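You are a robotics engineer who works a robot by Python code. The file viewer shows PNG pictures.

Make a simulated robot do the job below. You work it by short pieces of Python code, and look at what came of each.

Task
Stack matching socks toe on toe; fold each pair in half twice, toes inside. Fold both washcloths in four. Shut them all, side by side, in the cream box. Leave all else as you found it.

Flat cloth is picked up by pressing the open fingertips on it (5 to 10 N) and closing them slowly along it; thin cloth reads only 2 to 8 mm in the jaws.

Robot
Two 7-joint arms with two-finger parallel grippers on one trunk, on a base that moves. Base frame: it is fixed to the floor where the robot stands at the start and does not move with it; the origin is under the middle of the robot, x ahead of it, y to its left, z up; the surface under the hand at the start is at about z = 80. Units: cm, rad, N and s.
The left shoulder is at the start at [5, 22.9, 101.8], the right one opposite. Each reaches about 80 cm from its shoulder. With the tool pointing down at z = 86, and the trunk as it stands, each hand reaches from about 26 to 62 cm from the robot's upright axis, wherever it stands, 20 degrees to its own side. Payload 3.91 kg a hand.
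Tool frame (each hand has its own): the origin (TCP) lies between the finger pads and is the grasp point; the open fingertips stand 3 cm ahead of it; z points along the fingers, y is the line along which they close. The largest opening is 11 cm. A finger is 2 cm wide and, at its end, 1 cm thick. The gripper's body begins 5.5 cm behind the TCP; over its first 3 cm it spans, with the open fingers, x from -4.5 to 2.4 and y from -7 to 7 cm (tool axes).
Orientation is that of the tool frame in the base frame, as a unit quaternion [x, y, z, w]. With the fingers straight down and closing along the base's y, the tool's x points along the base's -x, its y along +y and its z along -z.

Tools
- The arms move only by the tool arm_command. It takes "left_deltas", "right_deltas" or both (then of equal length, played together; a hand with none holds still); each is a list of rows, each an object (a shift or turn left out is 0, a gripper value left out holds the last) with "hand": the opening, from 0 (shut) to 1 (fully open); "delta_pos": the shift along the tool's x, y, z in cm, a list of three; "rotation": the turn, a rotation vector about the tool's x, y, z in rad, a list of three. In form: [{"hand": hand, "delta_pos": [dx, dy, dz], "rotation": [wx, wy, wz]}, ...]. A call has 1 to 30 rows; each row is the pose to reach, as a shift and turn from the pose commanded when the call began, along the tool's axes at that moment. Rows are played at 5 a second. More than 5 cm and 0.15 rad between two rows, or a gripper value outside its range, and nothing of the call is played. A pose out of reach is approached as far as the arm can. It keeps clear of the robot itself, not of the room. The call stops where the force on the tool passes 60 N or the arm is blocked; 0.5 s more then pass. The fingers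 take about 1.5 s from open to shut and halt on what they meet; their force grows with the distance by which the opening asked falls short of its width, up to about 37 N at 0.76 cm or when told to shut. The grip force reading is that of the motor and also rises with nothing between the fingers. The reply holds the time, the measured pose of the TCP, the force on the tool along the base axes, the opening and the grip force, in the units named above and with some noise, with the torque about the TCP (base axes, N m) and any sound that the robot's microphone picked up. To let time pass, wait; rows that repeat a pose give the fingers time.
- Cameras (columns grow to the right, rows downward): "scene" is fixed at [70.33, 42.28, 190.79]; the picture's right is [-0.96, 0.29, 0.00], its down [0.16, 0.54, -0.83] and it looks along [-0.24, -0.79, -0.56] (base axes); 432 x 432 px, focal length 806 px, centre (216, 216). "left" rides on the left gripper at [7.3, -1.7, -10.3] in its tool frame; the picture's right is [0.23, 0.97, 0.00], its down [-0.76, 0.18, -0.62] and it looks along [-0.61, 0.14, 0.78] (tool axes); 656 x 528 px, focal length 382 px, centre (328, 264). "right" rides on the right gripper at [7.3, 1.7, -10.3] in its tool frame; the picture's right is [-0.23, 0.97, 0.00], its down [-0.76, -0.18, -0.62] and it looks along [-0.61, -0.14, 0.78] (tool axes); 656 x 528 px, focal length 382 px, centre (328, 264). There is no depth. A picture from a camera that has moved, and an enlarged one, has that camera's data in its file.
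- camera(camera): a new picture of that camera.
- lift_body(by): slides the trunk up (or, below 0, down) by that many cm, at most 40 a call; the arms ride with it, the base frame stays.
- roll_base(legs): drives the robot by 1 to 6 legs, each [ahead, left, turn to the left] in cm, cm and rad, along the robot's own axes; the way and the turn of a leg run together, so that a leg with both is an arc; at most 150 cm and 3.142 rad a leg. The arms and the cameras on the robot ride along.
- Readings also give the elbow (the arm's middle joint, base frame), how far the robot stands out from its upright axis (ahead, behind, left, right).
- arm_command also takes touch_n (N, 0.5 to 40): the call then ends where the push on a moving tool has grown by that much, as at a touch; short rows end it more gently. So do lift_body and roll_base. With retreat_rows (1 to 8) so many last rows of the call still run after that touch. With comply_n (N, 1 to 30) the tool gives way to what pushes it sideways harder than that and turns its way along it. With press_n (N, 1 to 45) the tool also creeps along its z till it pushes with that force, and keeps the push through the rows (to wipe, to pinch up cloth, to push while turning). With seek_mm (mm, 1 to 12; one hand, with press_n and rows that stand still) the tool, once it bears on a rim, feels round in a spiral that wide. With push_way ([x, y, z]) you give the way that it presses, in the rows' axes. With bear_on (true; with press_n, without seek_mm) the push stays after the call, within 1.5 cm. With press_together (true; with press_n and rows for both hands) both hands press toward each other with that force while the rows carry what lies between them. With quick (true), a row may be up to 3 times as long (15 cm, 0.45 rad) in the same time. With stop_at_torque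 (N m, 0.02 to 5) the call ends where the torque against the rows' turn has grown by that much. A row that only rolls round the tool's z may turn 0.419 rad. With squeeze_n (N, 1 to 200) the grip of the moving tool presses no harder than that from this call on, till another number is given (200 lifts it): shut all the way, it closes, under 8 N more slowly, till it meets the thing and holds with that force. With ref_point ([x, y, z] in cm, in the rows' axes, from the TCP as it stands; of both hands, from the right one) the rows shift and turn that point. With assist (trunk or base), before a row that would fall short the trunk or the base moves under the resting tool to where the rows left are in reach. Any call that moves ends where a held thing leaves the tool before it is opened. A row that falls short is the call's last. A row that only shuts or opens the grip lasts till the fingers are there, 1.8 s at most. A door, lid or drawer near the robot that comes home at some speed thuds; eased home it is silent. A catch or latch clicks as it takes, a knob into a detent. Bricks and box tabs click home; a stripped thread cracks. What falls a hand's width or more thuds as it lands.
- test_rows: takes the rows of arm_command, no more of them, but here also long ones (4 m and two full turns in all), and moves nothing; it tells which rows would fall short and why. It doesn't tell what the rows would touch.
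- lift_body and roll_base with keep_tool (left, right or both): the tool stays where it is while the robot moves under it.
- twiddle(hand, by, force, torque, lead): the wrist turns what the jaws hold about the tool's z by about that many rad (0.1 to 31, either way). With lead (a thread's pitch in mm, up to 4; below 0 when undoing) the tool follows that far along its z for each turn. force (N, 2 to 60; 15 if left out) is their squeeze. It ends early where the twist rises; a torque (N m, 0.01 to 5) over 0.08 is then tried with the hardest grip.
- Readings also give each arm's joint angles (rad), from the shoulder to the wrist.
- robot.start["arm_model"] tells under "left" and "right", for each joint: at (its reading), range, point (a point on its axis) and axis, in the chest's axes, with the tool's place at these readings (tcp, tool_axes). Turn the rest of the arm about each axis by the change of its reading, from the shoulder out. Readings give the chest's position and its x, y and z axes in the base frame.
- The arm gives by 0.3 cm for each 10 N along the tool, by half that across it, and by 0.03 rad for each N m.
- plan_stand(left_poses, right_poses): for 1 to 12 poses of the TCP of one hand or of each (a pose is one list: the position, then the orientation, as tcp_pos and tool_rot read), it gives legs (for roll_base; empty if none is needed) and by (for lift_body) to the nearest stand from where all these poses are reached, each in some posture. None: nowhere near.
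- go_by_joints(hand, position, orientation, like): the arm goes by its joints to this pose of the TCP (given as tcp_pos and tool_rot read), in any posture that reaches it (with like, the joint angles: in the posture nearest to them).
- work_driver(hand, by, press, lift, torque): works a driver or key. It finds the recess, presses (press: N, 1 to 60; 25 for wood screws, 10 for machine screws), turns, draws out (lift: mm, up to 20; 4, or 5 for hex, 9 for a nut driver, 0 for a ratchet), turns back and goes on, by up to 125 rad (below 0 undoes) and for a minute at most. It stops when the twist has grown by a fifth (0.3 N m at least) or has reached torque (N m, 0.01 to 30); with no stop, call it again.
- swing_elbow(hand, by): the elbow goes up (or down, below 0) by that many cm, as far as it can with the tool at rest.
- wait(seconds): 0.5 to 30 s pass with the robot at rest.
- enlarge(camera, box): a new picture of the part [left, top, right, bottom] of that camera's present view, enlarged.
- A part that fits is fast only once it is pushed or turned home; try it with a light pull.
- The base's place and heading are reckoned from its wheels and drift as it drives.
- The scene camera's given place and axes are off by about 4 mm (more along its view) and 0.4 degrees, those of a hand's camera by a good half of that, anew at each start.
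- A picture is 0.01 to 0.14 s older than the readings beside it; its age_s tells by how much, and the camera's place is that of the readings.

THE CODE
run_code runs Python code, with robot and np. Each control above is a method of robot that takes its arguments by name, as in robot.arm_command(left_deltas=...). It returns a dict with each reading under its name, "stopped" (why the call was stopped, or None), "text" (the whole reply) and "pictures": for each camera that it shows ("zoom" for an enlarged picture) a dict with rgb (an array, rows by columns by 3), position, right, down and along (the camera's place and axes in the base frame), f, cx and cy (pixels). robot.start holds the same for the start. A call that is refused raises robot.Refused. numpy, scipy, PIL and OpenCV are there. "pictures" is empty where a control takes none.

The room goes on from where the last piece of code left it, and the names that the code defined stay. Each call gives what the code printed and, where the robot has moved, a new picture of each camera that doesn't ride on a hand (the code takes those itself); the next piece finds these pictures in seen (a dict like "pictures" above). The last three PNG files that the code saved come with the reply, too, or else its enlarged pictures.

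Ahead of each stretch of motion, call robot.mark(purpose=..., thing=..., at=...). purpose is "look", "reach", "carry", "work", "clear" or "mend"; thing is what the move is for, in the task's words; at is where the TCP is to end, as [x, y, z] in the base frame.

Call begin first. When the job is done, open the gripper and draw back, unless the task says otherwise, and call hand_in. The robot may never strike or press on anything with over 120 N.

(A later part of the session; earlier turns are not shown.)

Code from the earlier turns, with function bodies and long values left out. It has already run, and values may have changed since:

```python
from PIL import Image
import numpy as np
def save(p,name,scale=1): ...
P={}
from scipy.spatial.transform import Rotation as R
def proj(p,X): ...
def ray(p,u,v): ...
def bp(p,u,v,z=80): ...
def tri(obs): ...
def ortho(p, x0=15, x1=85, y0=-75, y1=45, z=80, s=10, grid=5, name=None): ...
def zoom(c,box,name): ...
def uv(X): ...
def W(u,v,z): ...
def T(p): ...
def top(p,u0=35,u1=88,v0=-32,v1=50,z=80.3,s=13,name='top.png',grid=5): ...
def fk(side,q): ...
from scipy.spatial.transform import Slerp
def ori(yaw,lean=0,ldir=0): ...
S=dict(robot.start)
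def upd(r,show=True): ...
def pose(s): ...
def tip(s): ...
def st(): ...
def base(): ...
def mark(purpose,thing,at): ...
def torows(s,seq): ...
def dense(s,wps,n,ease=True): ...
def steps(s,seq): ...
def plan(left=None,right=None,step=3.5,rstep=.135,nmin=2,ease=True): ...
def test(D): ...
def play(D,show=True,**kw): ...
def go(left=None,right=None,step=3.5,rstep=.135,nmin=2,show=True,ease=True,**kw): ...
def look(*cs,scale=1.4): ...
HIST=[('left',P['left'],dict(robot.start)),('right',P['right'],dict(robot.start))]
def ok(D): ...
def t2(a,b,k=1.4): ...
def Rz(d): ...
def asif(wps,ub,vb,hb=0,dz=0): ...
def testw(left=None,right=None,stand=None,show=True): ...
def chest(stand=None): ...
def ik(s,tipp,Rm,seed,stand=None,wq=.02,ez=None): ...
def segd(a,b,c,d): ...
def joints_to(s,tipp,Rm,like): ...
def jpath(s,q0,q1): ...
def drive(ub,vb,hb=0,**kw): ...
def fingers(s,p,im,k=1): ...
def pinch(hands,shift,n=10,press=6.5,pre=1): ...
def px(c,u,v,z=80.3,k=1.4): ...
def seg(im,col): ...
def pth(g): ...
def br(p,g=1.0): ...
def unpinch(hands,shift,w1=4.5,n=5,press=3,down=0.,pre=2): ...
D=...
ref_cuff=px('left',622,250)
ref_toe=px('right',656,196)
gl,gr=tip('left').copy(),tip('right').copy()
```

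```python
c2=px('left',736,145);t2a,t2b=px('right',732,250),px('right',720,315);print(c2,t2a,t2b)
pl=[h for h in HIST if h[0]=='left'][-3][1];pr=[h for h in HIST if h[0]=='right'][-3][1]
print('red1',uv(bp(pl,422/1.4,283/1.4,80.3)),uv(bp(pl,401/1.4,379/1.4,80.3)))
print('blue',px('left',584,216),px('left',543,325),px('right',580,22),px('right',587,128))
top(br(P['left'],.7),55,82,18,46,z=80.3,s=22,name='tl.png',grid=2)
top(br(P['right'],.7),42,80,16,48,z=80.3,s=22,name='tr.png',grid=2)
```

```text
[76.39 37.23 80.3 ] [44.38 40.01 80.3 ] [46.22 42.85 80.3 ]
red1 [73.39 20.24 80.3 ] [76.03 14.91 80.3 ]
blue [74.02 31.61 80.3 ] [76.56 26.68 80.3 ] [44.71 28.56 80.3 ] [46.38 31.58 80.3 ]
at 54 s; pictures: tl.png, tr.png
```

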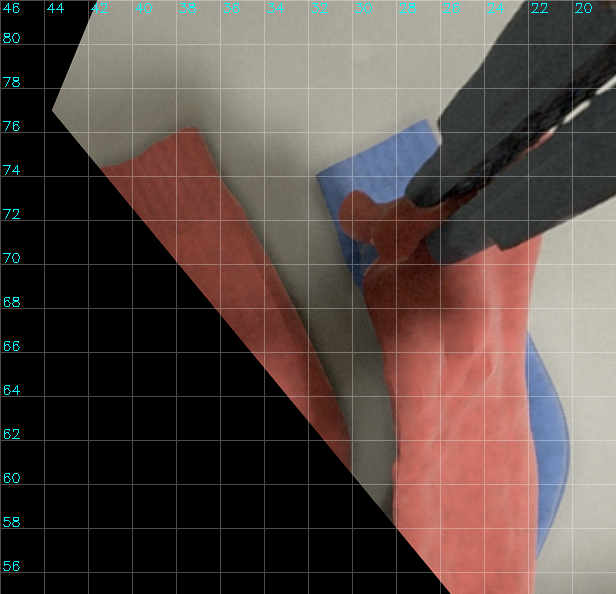

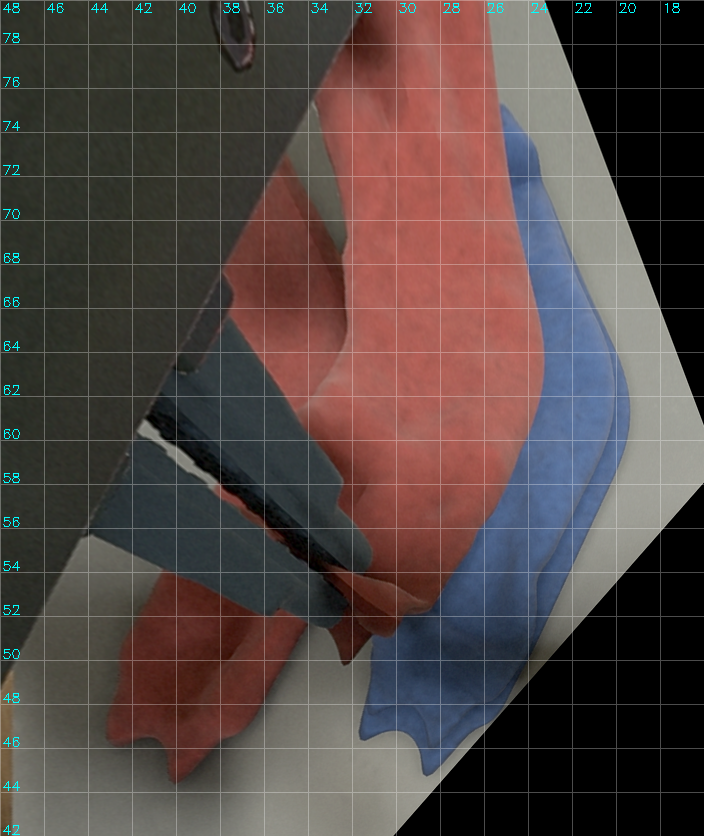

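```python
mark('carry','red sock',gl+[.3,22.3,3.6])
def pth(g,du,dv): return [(g+[du,dv-3.8,5.0],),(g+[du,dv-1.5,3.0],),(g+[du,dv,.9],)]
D=plan(left=pth(gl,.3,22.3),right=pth(gr,-.1,21.9),step=1.3)
if ok(D):
    play(D)
    look('left','right');save(br(P['left'],.7),'a.png',1.2)
    mark('work','red sock',gl+[2,23.2,3.4])
    r=unpinch(['left','right'],dict(left=1,right=1),down=.4,pre=4,press=3.5,n=6)
    look('left','right')
    Image.fromarray(np.vstack([np.hstack([br(HIST[-4][1],.7)['rgb'],br(HIST[-3][1],.7)['rgb']]),np.hstack([br(HIST[-2][1],.7)['rgb'],br(HIST[-1][1],.7)['rgb']])])).save('both.png')
```

```text
11 rows; every row is in reach
t 56.3 stopped None
  left tcp [69.68 37.6  84.03] tip [69.67 37.61 81.03] z [-0.  0. -1.] y [ 0.9   0.44 -0.  ] F [-0.25 -0.26  0.3 ] w 0.37 g 36.7 
      q [ 1.93  0.44 -2.13  1.37  1.99 -1.27 -0.35] elb [ 47.67  56.21 111.2 ]
  right tcp [51.25 37.87 84.3 ] tip [51.25 37.87 81.3 ] z [-0. -0. -1.] y [-0.88  0.47  0.  ] F [0.27 0.16 0.3 ] w 0.43 g 4.7 
      q [ 1.79 -0.24 -1.74  1.38  1.82 -1.4   0.52] elb [ 50.     8.24 108.01]
t 58.8 stopped None
  left tcp [71.52 38.52 83.29] tip [71.5  38.52 80.29] z [-0.01 -0.   -1.  ] y [ 0.9   0.44 -0.01] F [-0.91 -0.51  2.2 ] w 4.49 g 0.1 
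      q [ 1.89  0.42 -2.11  1.27  1.99 -1.29 -0.41] elb [ 48.2   55.72 110.  ]
  right tcp [49.49 38.82 83.62] tip [49.5  38.81 80.62] z [ 0. -0. -1.] y [-0.88  0.47 -0.  ] F [ 1.52 -0.37  3.2 ] w 4.54 g 0.0 
      q [ 1.78 -0.28 -1.74  1.4   1.81 -1.39  0.57] elb [ 49.78   9.22 107.59]
at 59 s; pictures: scene, left.png, right.png, both.png
```

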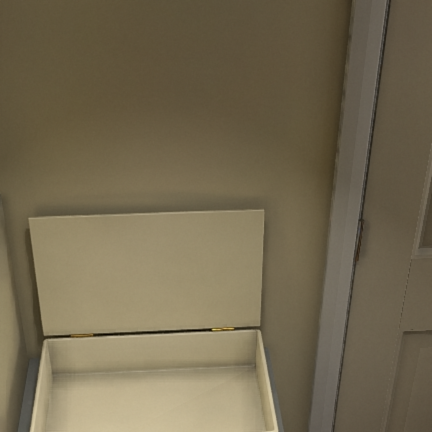

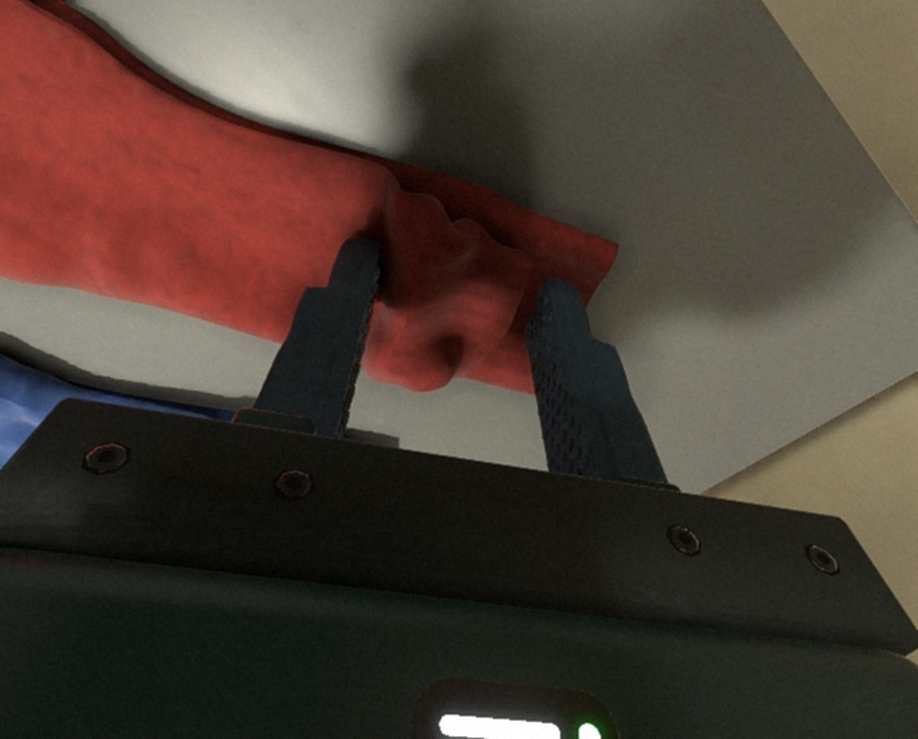

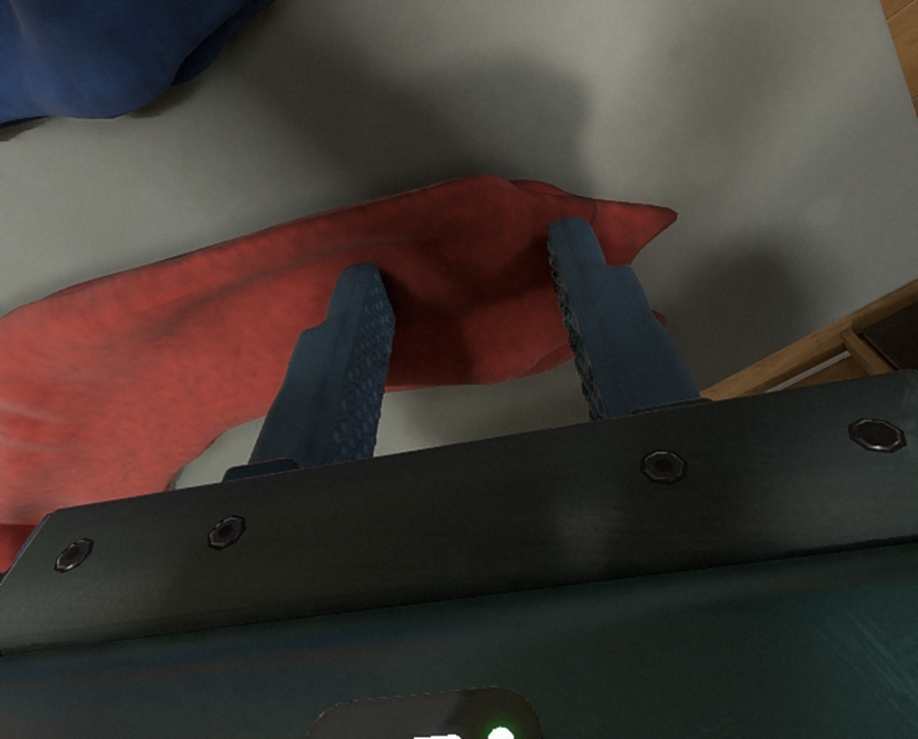

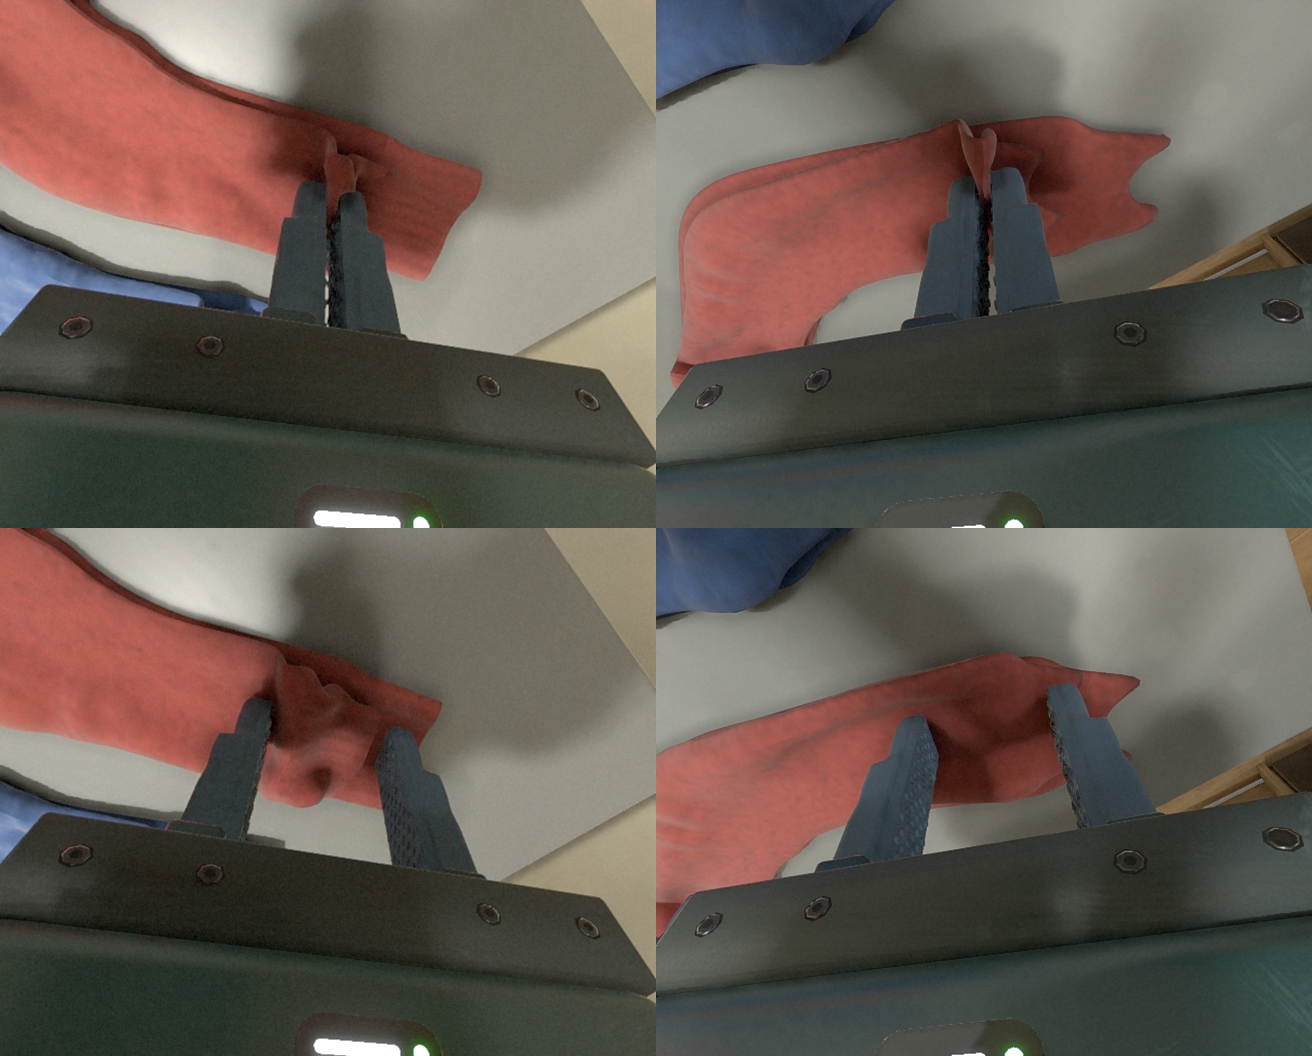

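```python
mark('reach','red pair of socks',[60.3,34,92])
D=plan(left=[(tip('left')+[0,0,4],),([67,37,90],ori(-80),5.5),([60.3,34,89],ori(-90),5.5)],right=[(tip('right')+[0,0,4],),([49,26,90],ori(65),9),([56,15,94],ori(85,20,85),9)])
if ok(D):
    play(D)
    look('left','right')
    top(br(P['left'],.7),42,80,16,46,z=80.5,s=22,name='tl.png',grid=2)
```

```text
15 rows; every row is in reach
t 62.3 stopped None
  left tcp [60.24 33.94 91.86] tip [60.27 33.96 88.86] z [ 0.01  0.01 -1.  ] y [1.   0.   0.01] F [-0.03 -0.31 -0.2 ] w 5.48 g 0.0 
      q [ 2.12  0.54 -1.99  1.76  2.   -1.38 -0.5 ] elb [ 44.21  58.8  115.7 ]
  right tcp [55.9  14.04 96.7 ] tip [55.99 15.06 93.88] z [ 0.03  0.34 -0.94] y [-1.    0.09 -0.  ] F [0.8  0.08 0.  ] w 8.98 g 0.1 
      q [ 1.79  0.71 -1.41  1.95  1.91 -1.45 -0.18] elb [ 45.54 -20.06 107.6 ]
at 62 s; pictures: scene, left.png, right.png, tl.png
```

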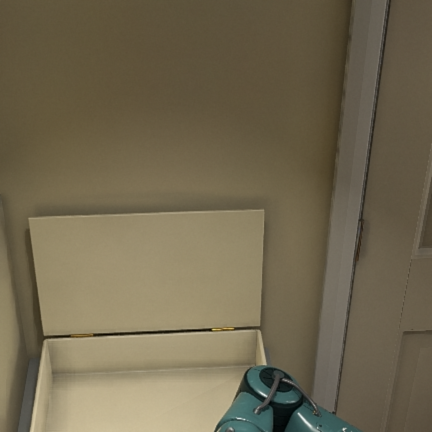

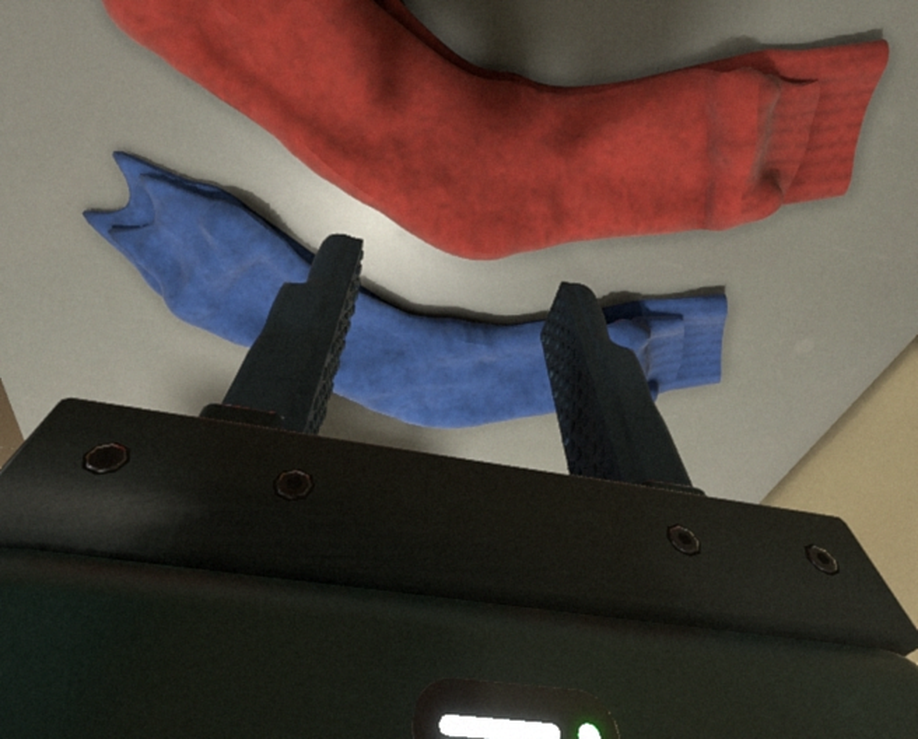

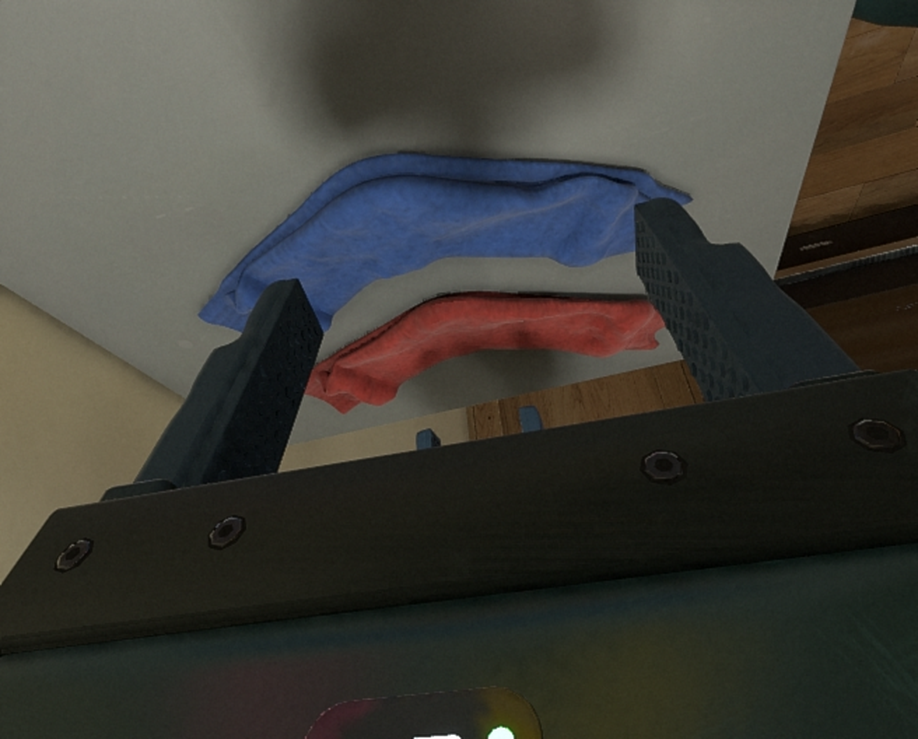

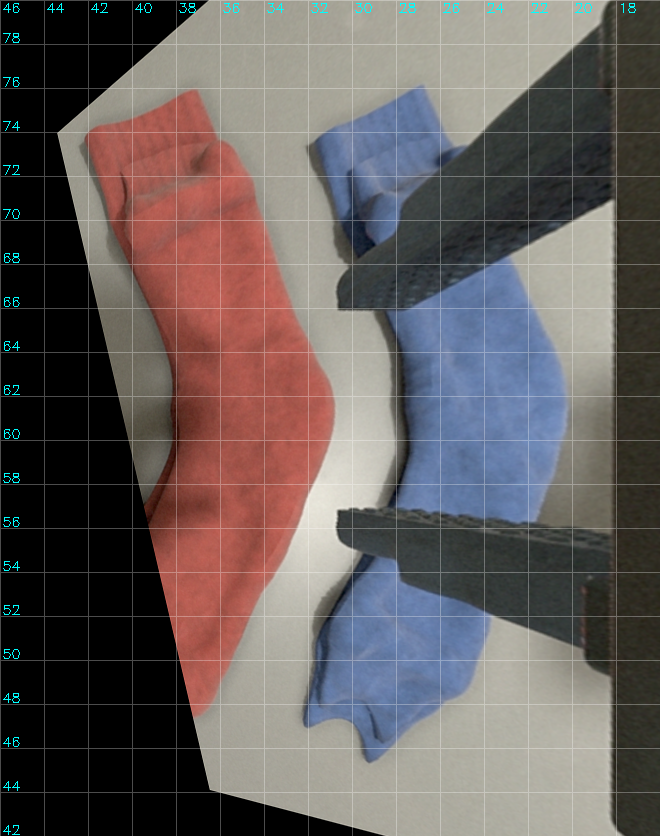

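```python
def pinch(hands,shift=None,n=6,press=7,pre=5):
    kw={}
    for s in hands:
        w0=S[s+'_gripper_width'];rows=[{}]*pre;sh=(shift or {}).get(s,0)
        for w in list(np.linspace(w0,1.5,n+1)[1:])+[0]:
            rows=rows+[{'hand':float(w/11),'delta_pos':[0,float(sh*min(w0-w,w0-.6)/2),0]}]
        rows=rows+[rows[-1]]*2
        kw[s+'_deltas']=rows
    r=robot.arm_command(press_n=press,**kw);upd(r);return r
def both(name='both.png',g=.75):
    a,b=look('left','right');Image.fromarray(np.hstack([br(a,g)['rgb'],br(b,g)['rgb']])).save(name)
def look(*cs,scale=None):
    out=[]
    for c in cs:
        p=robot.camera(camera=c)['pictures'][c];P[c]=p;HIST.append((c,p,dict(S)));out.append(p)
        if scale: save(br(p,.75),c+'.png',scale)
    return out
mark('reach','red pair of socks',[60.4,34.4,83.5])
go(left=[([60.4,34.4,81.2],ori(-90),5.5)],show=False)
r=robot.arm_command(left_deltas=[{}]*5,press_n=7);upd(r)
mark('work','red pair of socks',[60.4,34.4,83.5])
pinch(['left'],pre=1)
both('b0.png')
```

```text
t 64.5 stopped None
  left tcp [60.37 34.37 83.27] tip [60.37 34.37 80.27] z [ 0.  0. -1.] y [1. 0. 0.] F [-0.36  1.15  8.8 ] w 5.48 g 0.5 
      q [ 1.98  0.53 -2.09  1.8   1.87 -1.22 -0.47] elb [ 45.96  58.81 112.1 ]
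  right tcp [55.86 14.02 96.74] tip [55.95 15.04 93.92] z [ 0.03  0.34 -0.94] y [-1.    0.09 -0.  ] F [ 1.01 -0.39 -0.1 ] w 8.98 g 0.1 
      q [ 1.79  0.71 -1.41  1.95  1.91 -1.44 -0.18] elb [ 45.54 -20.06 107.6 ]
t 72.8 stopped None
  left tcp [60.39 34.34 83.3 ] tip [60.39 34.33 80.3 ] z [-0. -0. -1.] y [ 1.  0. -0.] F [-0.92 -0.93  6.2 ] w 0.74 g 10.7 
      q [ 1.98  0.54 -2.08  1.8   1.87 -1.22 -0.47] elb [ 45.91  59.   111.92]
  right tcp [55.87 14.01 96.73] tip [55.96 15.03 93.91] z [ 0.03  0.34 -0.94] y [-1.    0.09 -0.  ] F [ 1.16 -0.15  0.2 ] w 8.98 g 0.0 
      q [ 1.79  0.71 -1.41  1.95  1.91 -1.44 -0.18] elb [ 45.54 -20.06 107.6 ]
at 73 s; pictures: scene, b0.png
```

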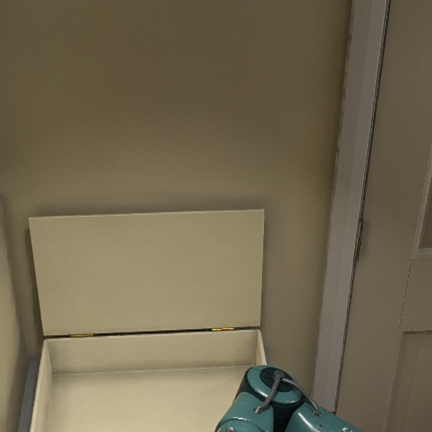

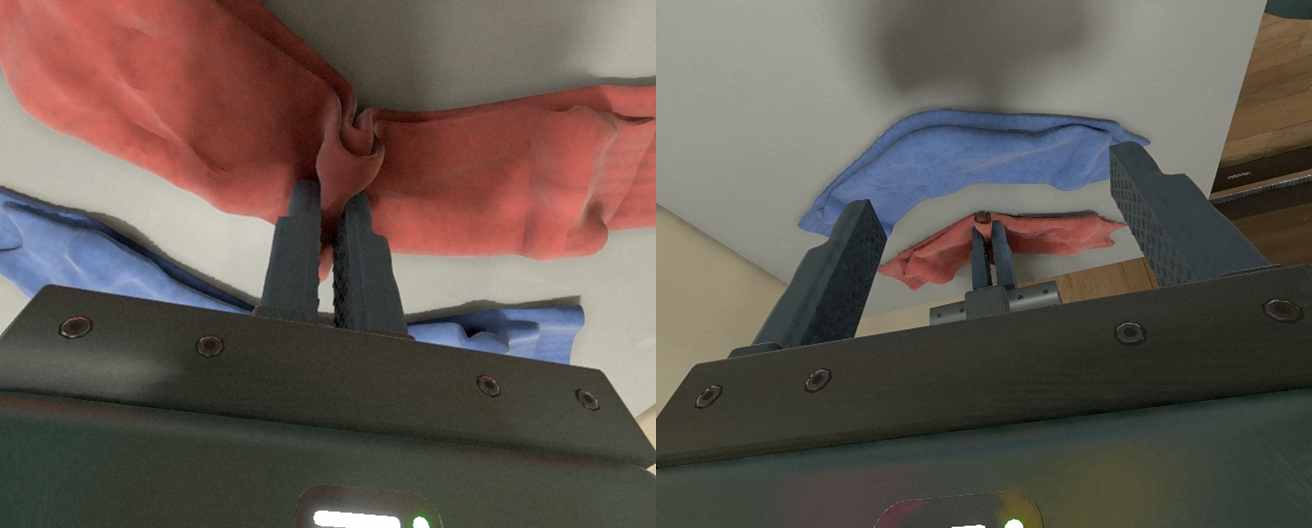

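```python
g=tip('left').copy()
mark('work','red pair of socks',[60.4,38,102])
D=plan(left=[(g+[0,.3,4],ori(-90),0),(g+[0,2,11],ori(-90,12,-90),0),(g+[0,2,19],ori(-90,24,-90),0)],right=[([58,8,96],ori(88,42,88),11)],step=2)
if ok(D):
    play(D)
    look('left','right',scale=1.4)
```

```text
13 rows; every row is in reach
t 76.0 stopped None
  left tcp [ 60.47  37.58 101.72] tip [60.46 36.36 98.98] z [-0.   -0.41 -0.91] y [ 1.  0. -0.] F [ 0.03  0.31 -0.3 ] w 0.74 g 9.5 
      q [ 2.15  0.82 -1.81  1.68  2.26 -1.41 -0.74] elb [ 39.21  65.9  113.78]
  right tcp [58.    5.94 98.19] tip [58.06  7.96 95.97] z [ 0.02  0.67 -0.74] y [-1.    0.03  0.  ] F [ 1.26 -0.13 -0.1 ] w 10.97 g 0.1 
      q [ 1.6   1.07 -1.27  1.92  2.15 -1.28 -0.65] elb [ 38.04 -27.68 102.99]
at 76 s; pictures: scene, left.png, right.png
```

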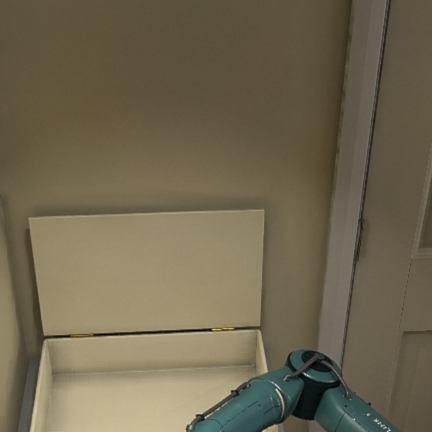

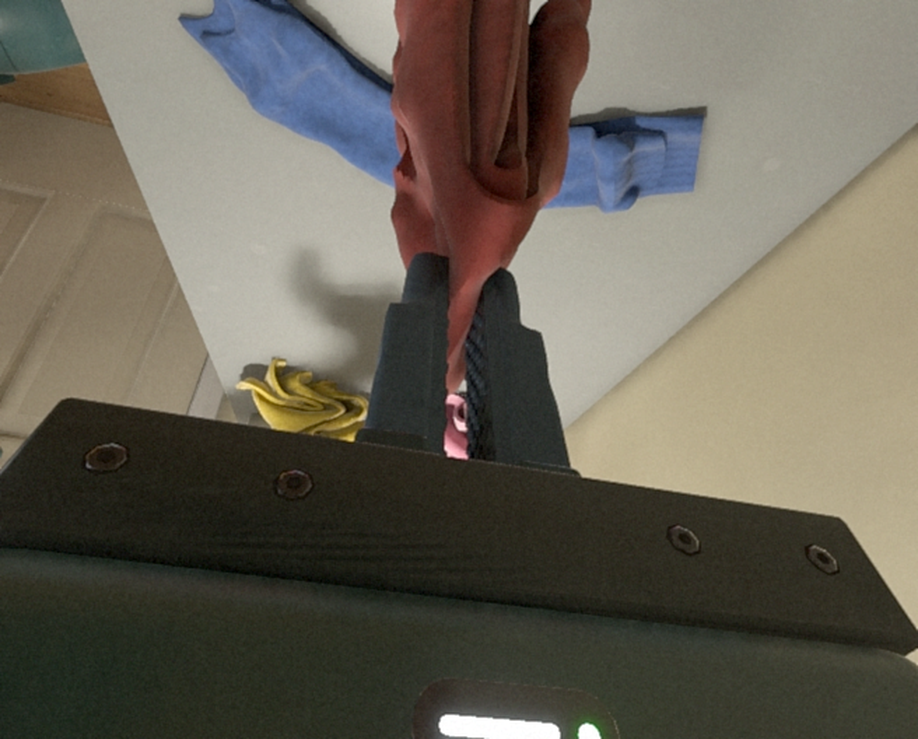

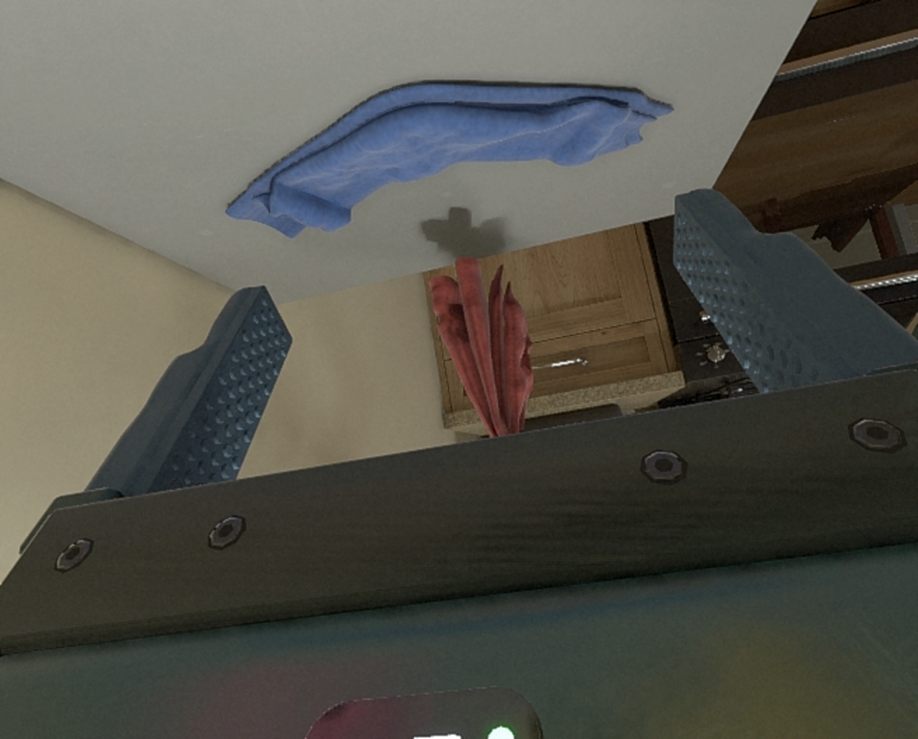

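```python
a=robot.enlarge(camera='right',box=[260,160,430,320])['pictures']['zoom'];save(br(a,.6),'z1.png',1.4)
def hit(p,u,v,axis,val):
    q=T(p);d=ray(q,u,v);return q['position']+d*(val-q['position'][axis])/d[axis]
for n,(u,v) in dict(cuffo=(440,279),cuffi=(467,260),toei=(503,265),toeo=(510,283)).items():
    print(n,hit(P['right'],u/1.4,v/1.4,1,34),hit(P['right'],u/1.4,v/1.4,1,38))
```

```text
cuffo [63.45 34.   86.18] [64.2  38.   84.72]
cuffi [61.05 34.   85.12] [61.55 38.   83.55]
toei [58.3  34.   86.18] [58.54 38.   84.72]
toeo [58.02 34.   87.75] [58.22 38.   86.44]
at 76 s; pictures: z1.png
```

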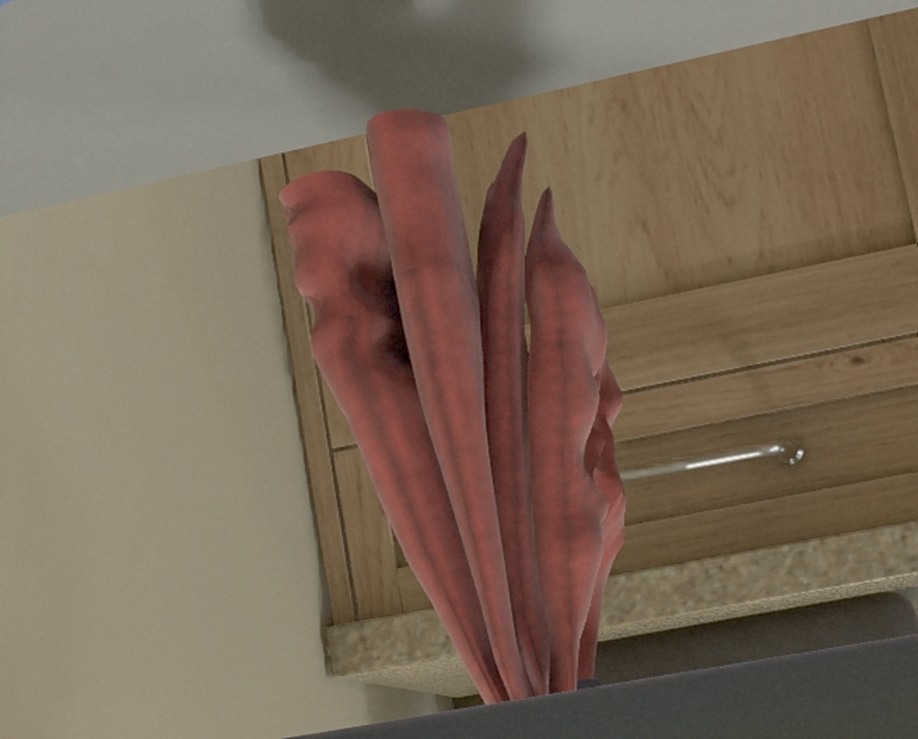

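```python
mark('carry','red pair of socks',[52,8,84.5])
b,h=base();drive(16,2,0)
o1=ori(-90,24,-90);o2=ori(-115,35,-25)
def mid(a,b,t): return Slerp([0,1],R.from_matrix([a,b]))(t).as_matrix()
D=plan(left=[([72,9,98],o1),([72.5,8,96],o1),([69,8,93.3],o1),([64.5,8,91],mid(o1,o2,.25)),([58.5,8,86.3],mid(o1,o2,.65)),([53,8,82.3],o2)],step=1.8)
if ok(D):
    play(D)
    look('left','right',scale=1.4)
```

```text
t 79.0 stopped None
  left tcp [ 60.7   17.16 101.71] tip [60.66 15.94 98.97] z [-0.01 -0.4  -0.91] y [ 1.   -0.03 -0.  ] F [ 0.24 -0.15 -0.2 ] w 0.74 g 9.3 
      q [ 2.15  0.82 -1.81  1.69  2.26 -1.41 -0.74] elb [ 40.22  46.02 113.8 ]
  right tcp [ 57.41 -14.36  98.15] tip [ 57.52 -12.35  95.93] z [ 0.04  0.67 -0.74] y [-1.    0.06  0.  ] F [ 1.67 -0.13  0.  ] w 10.97 g 0.1 
      q [ 1.6   1.07 -1.27  1.92  2.15 -1.28 -0.65] elb [ 36.57 -47.4  103.01]
base (array([15.85,  1.98]), np.float64(-0.8233231118023813))
34 rows; every row is in reach
t 87.3 stopped None
  left tcp [51.34  8.77 84.8 ] tip [52.9   8.04 82.34] z [ 0.52 -0.24 -0.82] y [ 0.74 -0.35  0.57] F [0.54 0.33 0.  ] w 0.73 g 10.0 
      q [ 2.11  0.55 -2.14  2.48  0.96 -1.03  0.14] elb [ 45.01  39.4  114.89]
  right tcp [ 57.41 -14.37  98.16] tip [ 57.52 -12.35  95.94] z [ 0.04  0.67 -0.74] y [-1.    0.06  0.  ] F [ 1.76 -0.52  0.1 ] w 10.97 g 0.0 
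      q [ 1.6   1.07 -1.27  1.92  2.15 -1.28 -0.65] elb [ 36.57 -47.39 103.  ]
at 87 s; pictures: scene, left.png, right.png
```

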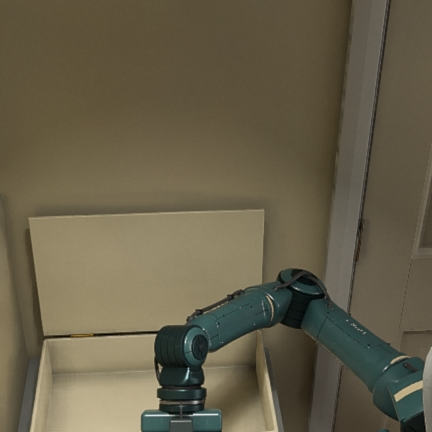

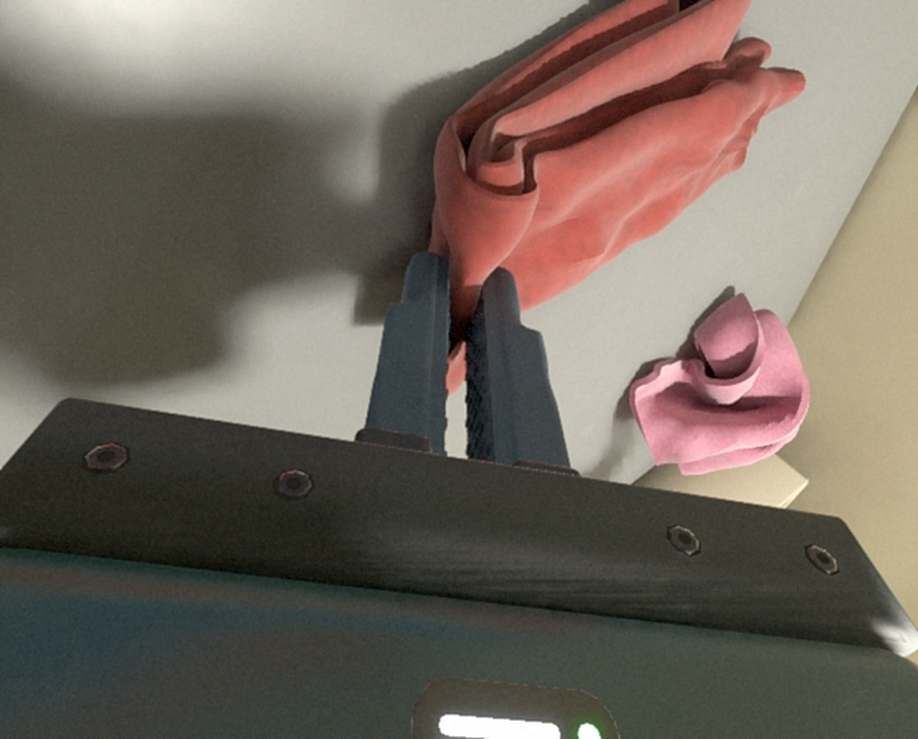

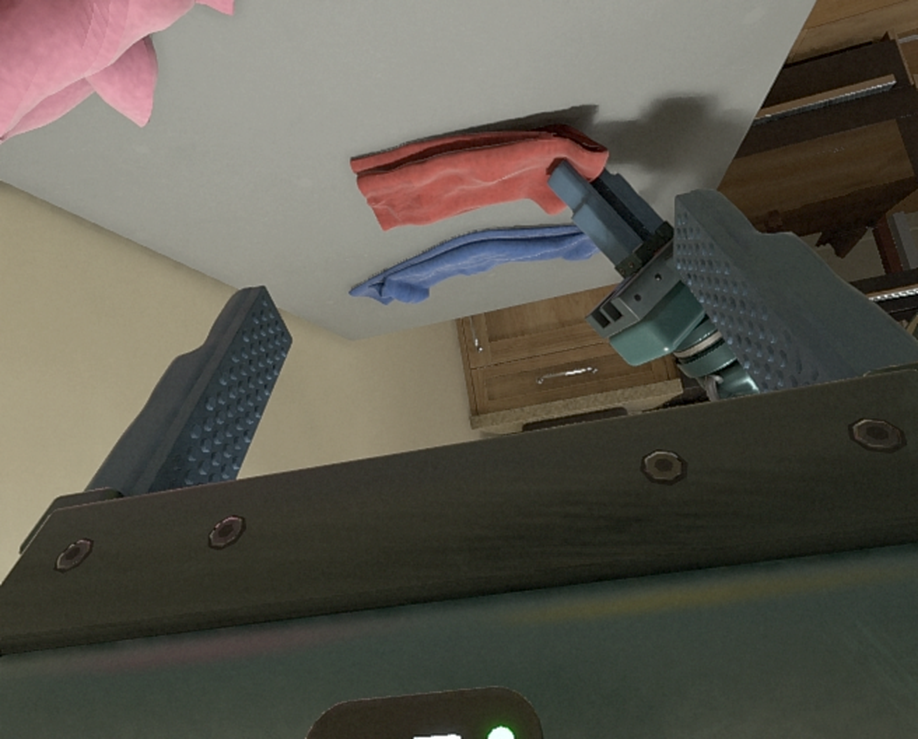

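```python
a=top(br(P['right'],.7),46,76,-4,20,z=81,s=22,name='tr.png',grid=2)
b=top(br(P['left'],.7),46,76,-4,20,z=81,s=22,name='tl.png',grid=2)
Image.fromarray(np.hstack([np.array(Image.open('tl.png')),np.array(Image.open('tr.png'))])).save('t.png')
a=robot.enlarge(camera='right',box=[230,40,450,190])['pictures']['zoom'];save(br(a,.6),'z1.png',1.4)
import os;os.remove('tl.png');os.remove('tr.png')
```

```text
at 87 s; pictures: t.png, z1.png
```

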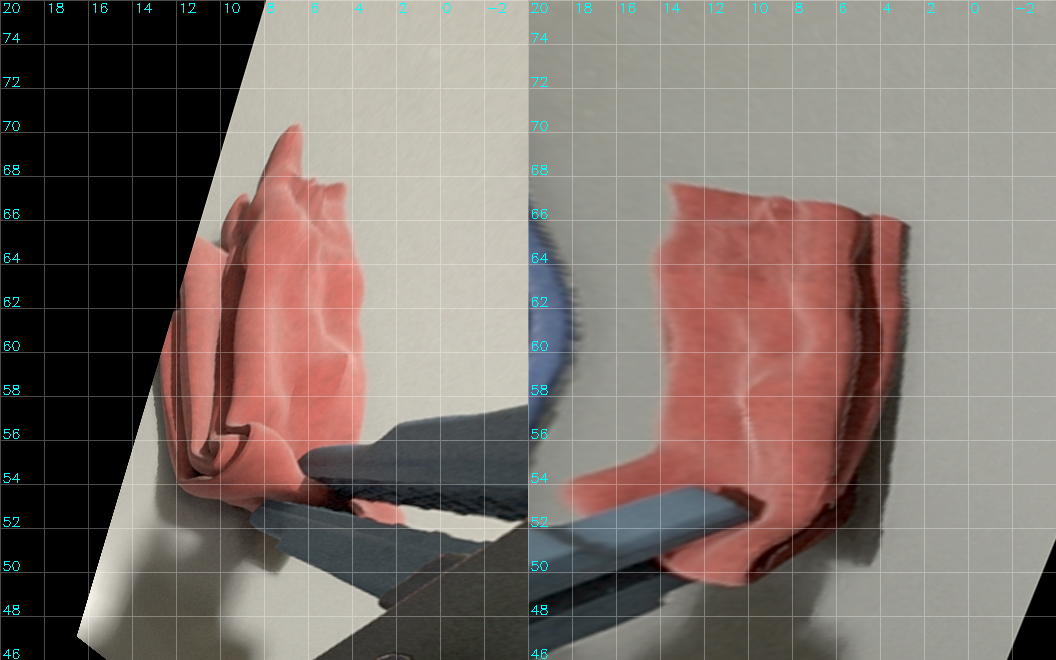

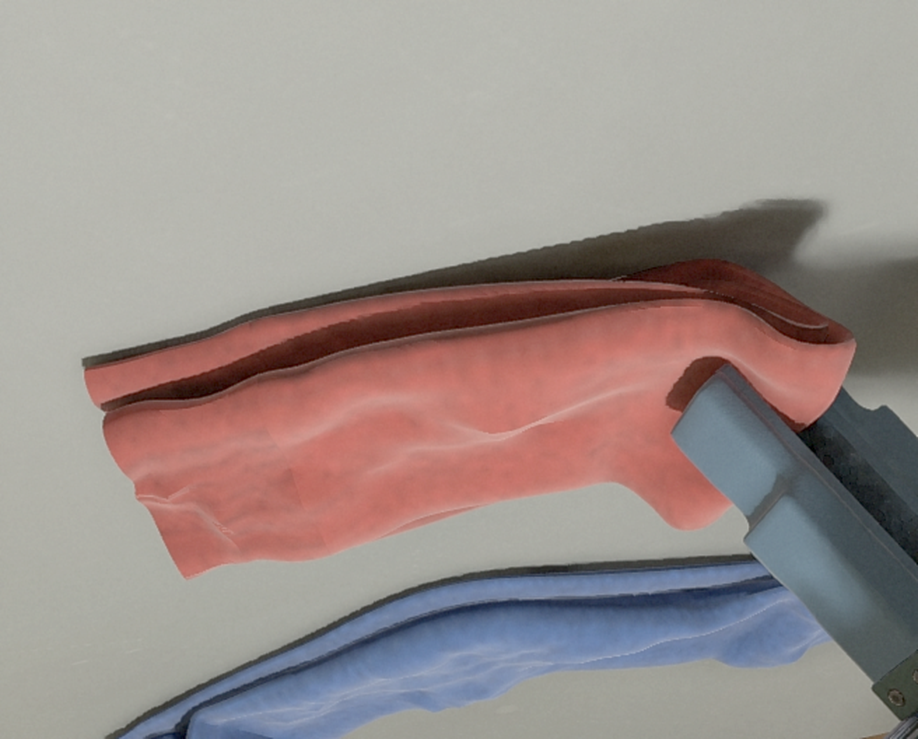

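```python
mark('clear','red pair of socks',[49,8,90])
D=plan(left=[([52.6,8.2,82.4],o2,3.6)],nmin=3);play(D,show=False)
D=plan(left=[([49.3,9.5,82.6],ori(-112,15,-25),4),([48.5,11,88],ori(-105,5,-25),5.5)],step=2)
if ok(D): play(D,show=False)
mark('reach','blue pair of socks',[60.5,23.8,92])
D=plan(left=[([54,20,90],ori(-95),5.5),([60.5,24,89],ori(-90),5.5)],right=[([58,-3,95],ori(90,18,90),7),([59,5,91],ori(90),7)])
if ok(D): play(D)
look('left','right',scale=1.4)
def tops(*a,**k):
    ims=[]
    for c in['left','right']:
        top(br(P[c],.7),*a,name='/tmp/t.png',**k);ims.append(np.array(Image.open('/tmp/t.png')))
    Image.fromarray(np.hstack(ims)).save('t.png')
tops(42,78,0,34,z=81,s=20,grid=2)
```

```text
9 rows; every row is in reach
8 rows; every row is in reach
t 92.5 stopped None
  left tcp [60.52 23.98 91.99] tip [60.52 23.99 88.99] z [-0.  0. -1.] y [ 1.  0. -0.] F [ 0.41 -0.01  0.3 ] w 5.53 g 0.2 
      q [ 2.2   0.81 -2.1   1.82  1.97 -1.43 -0.69] elb [ 40.09  45.77 114.4 ]
  right tcp [58.97  4.94 94.  ] tip [58.97  4.93 91.  ] z [ 0. -0. -1.] y [-1.  0. -0.] F [ 0.24 -0.15  0.1 ] w 6.97 g 0.0 
      q [ 1.86  0.14 -1.58  1.48  1.85 -1.63 -0.24] elb [ 50.05 -23.62 110.69]
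at 92 s; pictures: scene, right.png, t.png, t.png
```

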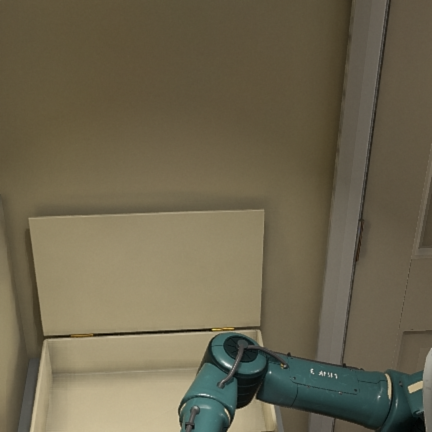

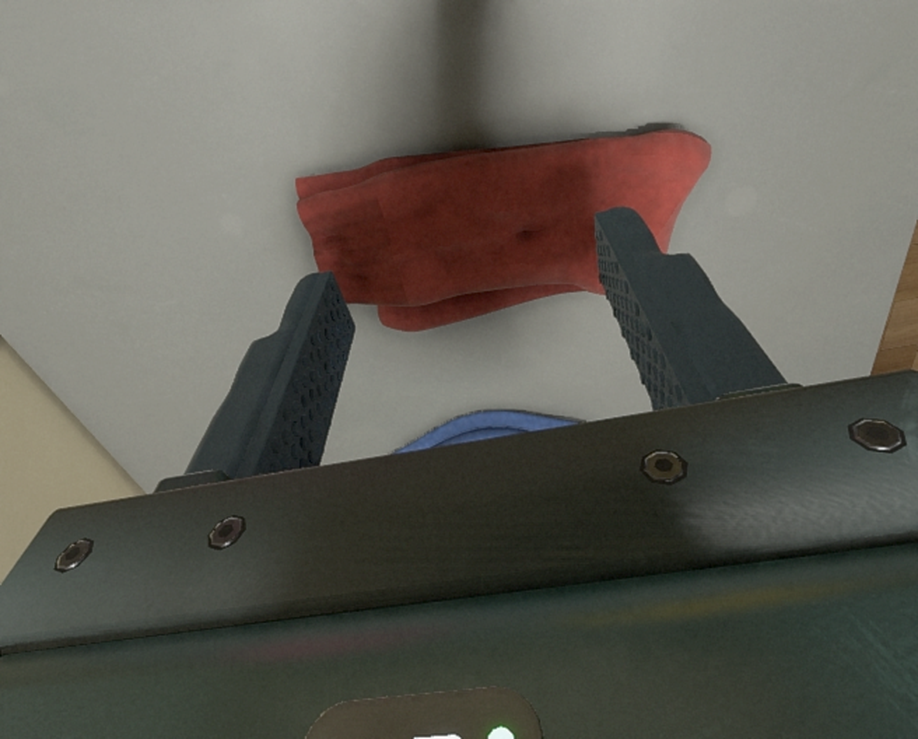

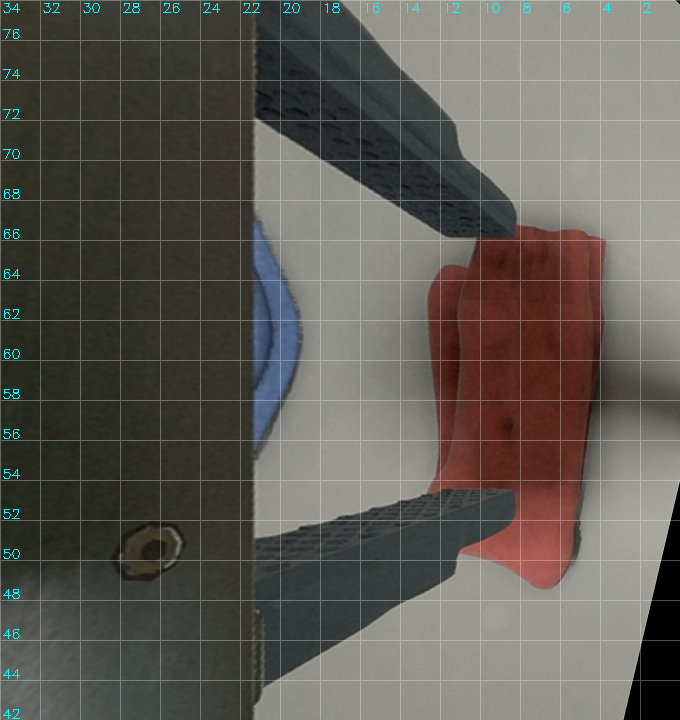

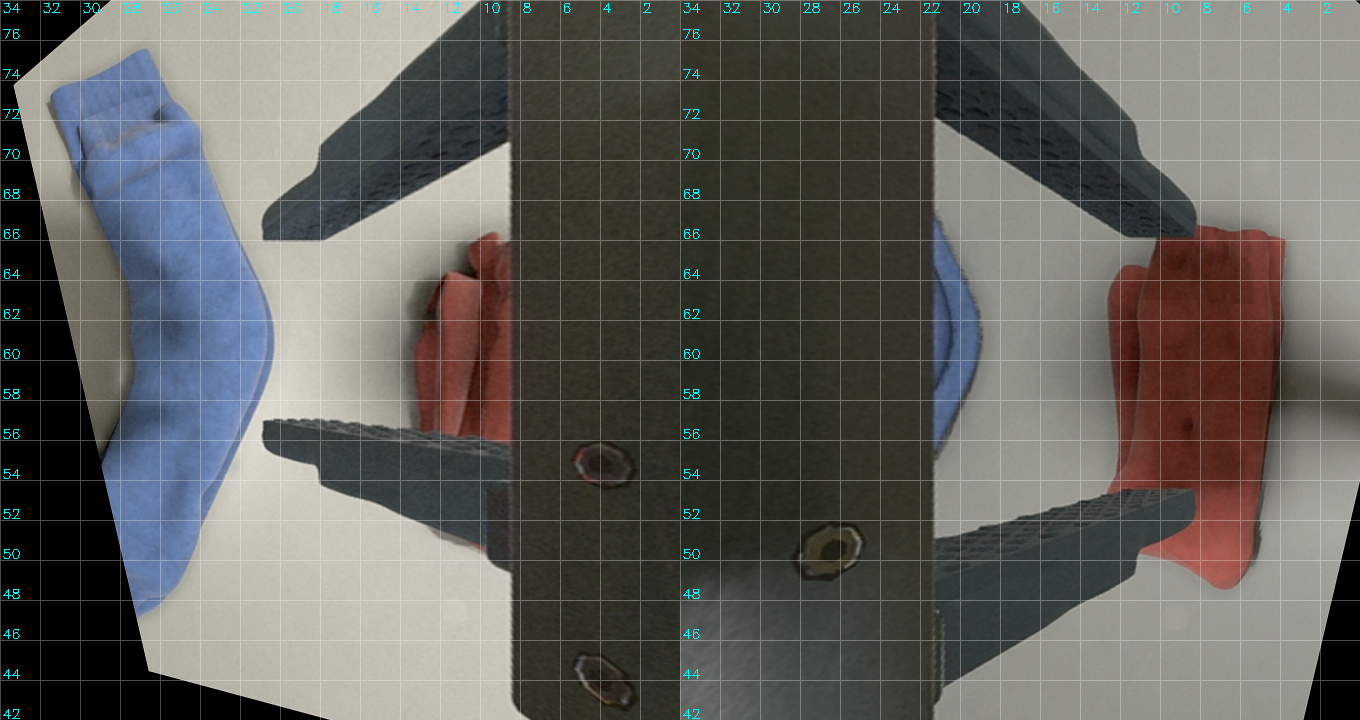

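```python
a=robot.enlarge(camera='right',box=[190,80,400,250])['pictures']['zoom'];save(br(a,.5),'z1.png',1.3)
a=robot.enlarge(camera='left',box=[200,230,380,350])['pictures']['zoom'];save(br(a,.5),'z2.png',1.3)
```

```text
at 92 s; pictures: z1.png, z2.png
```

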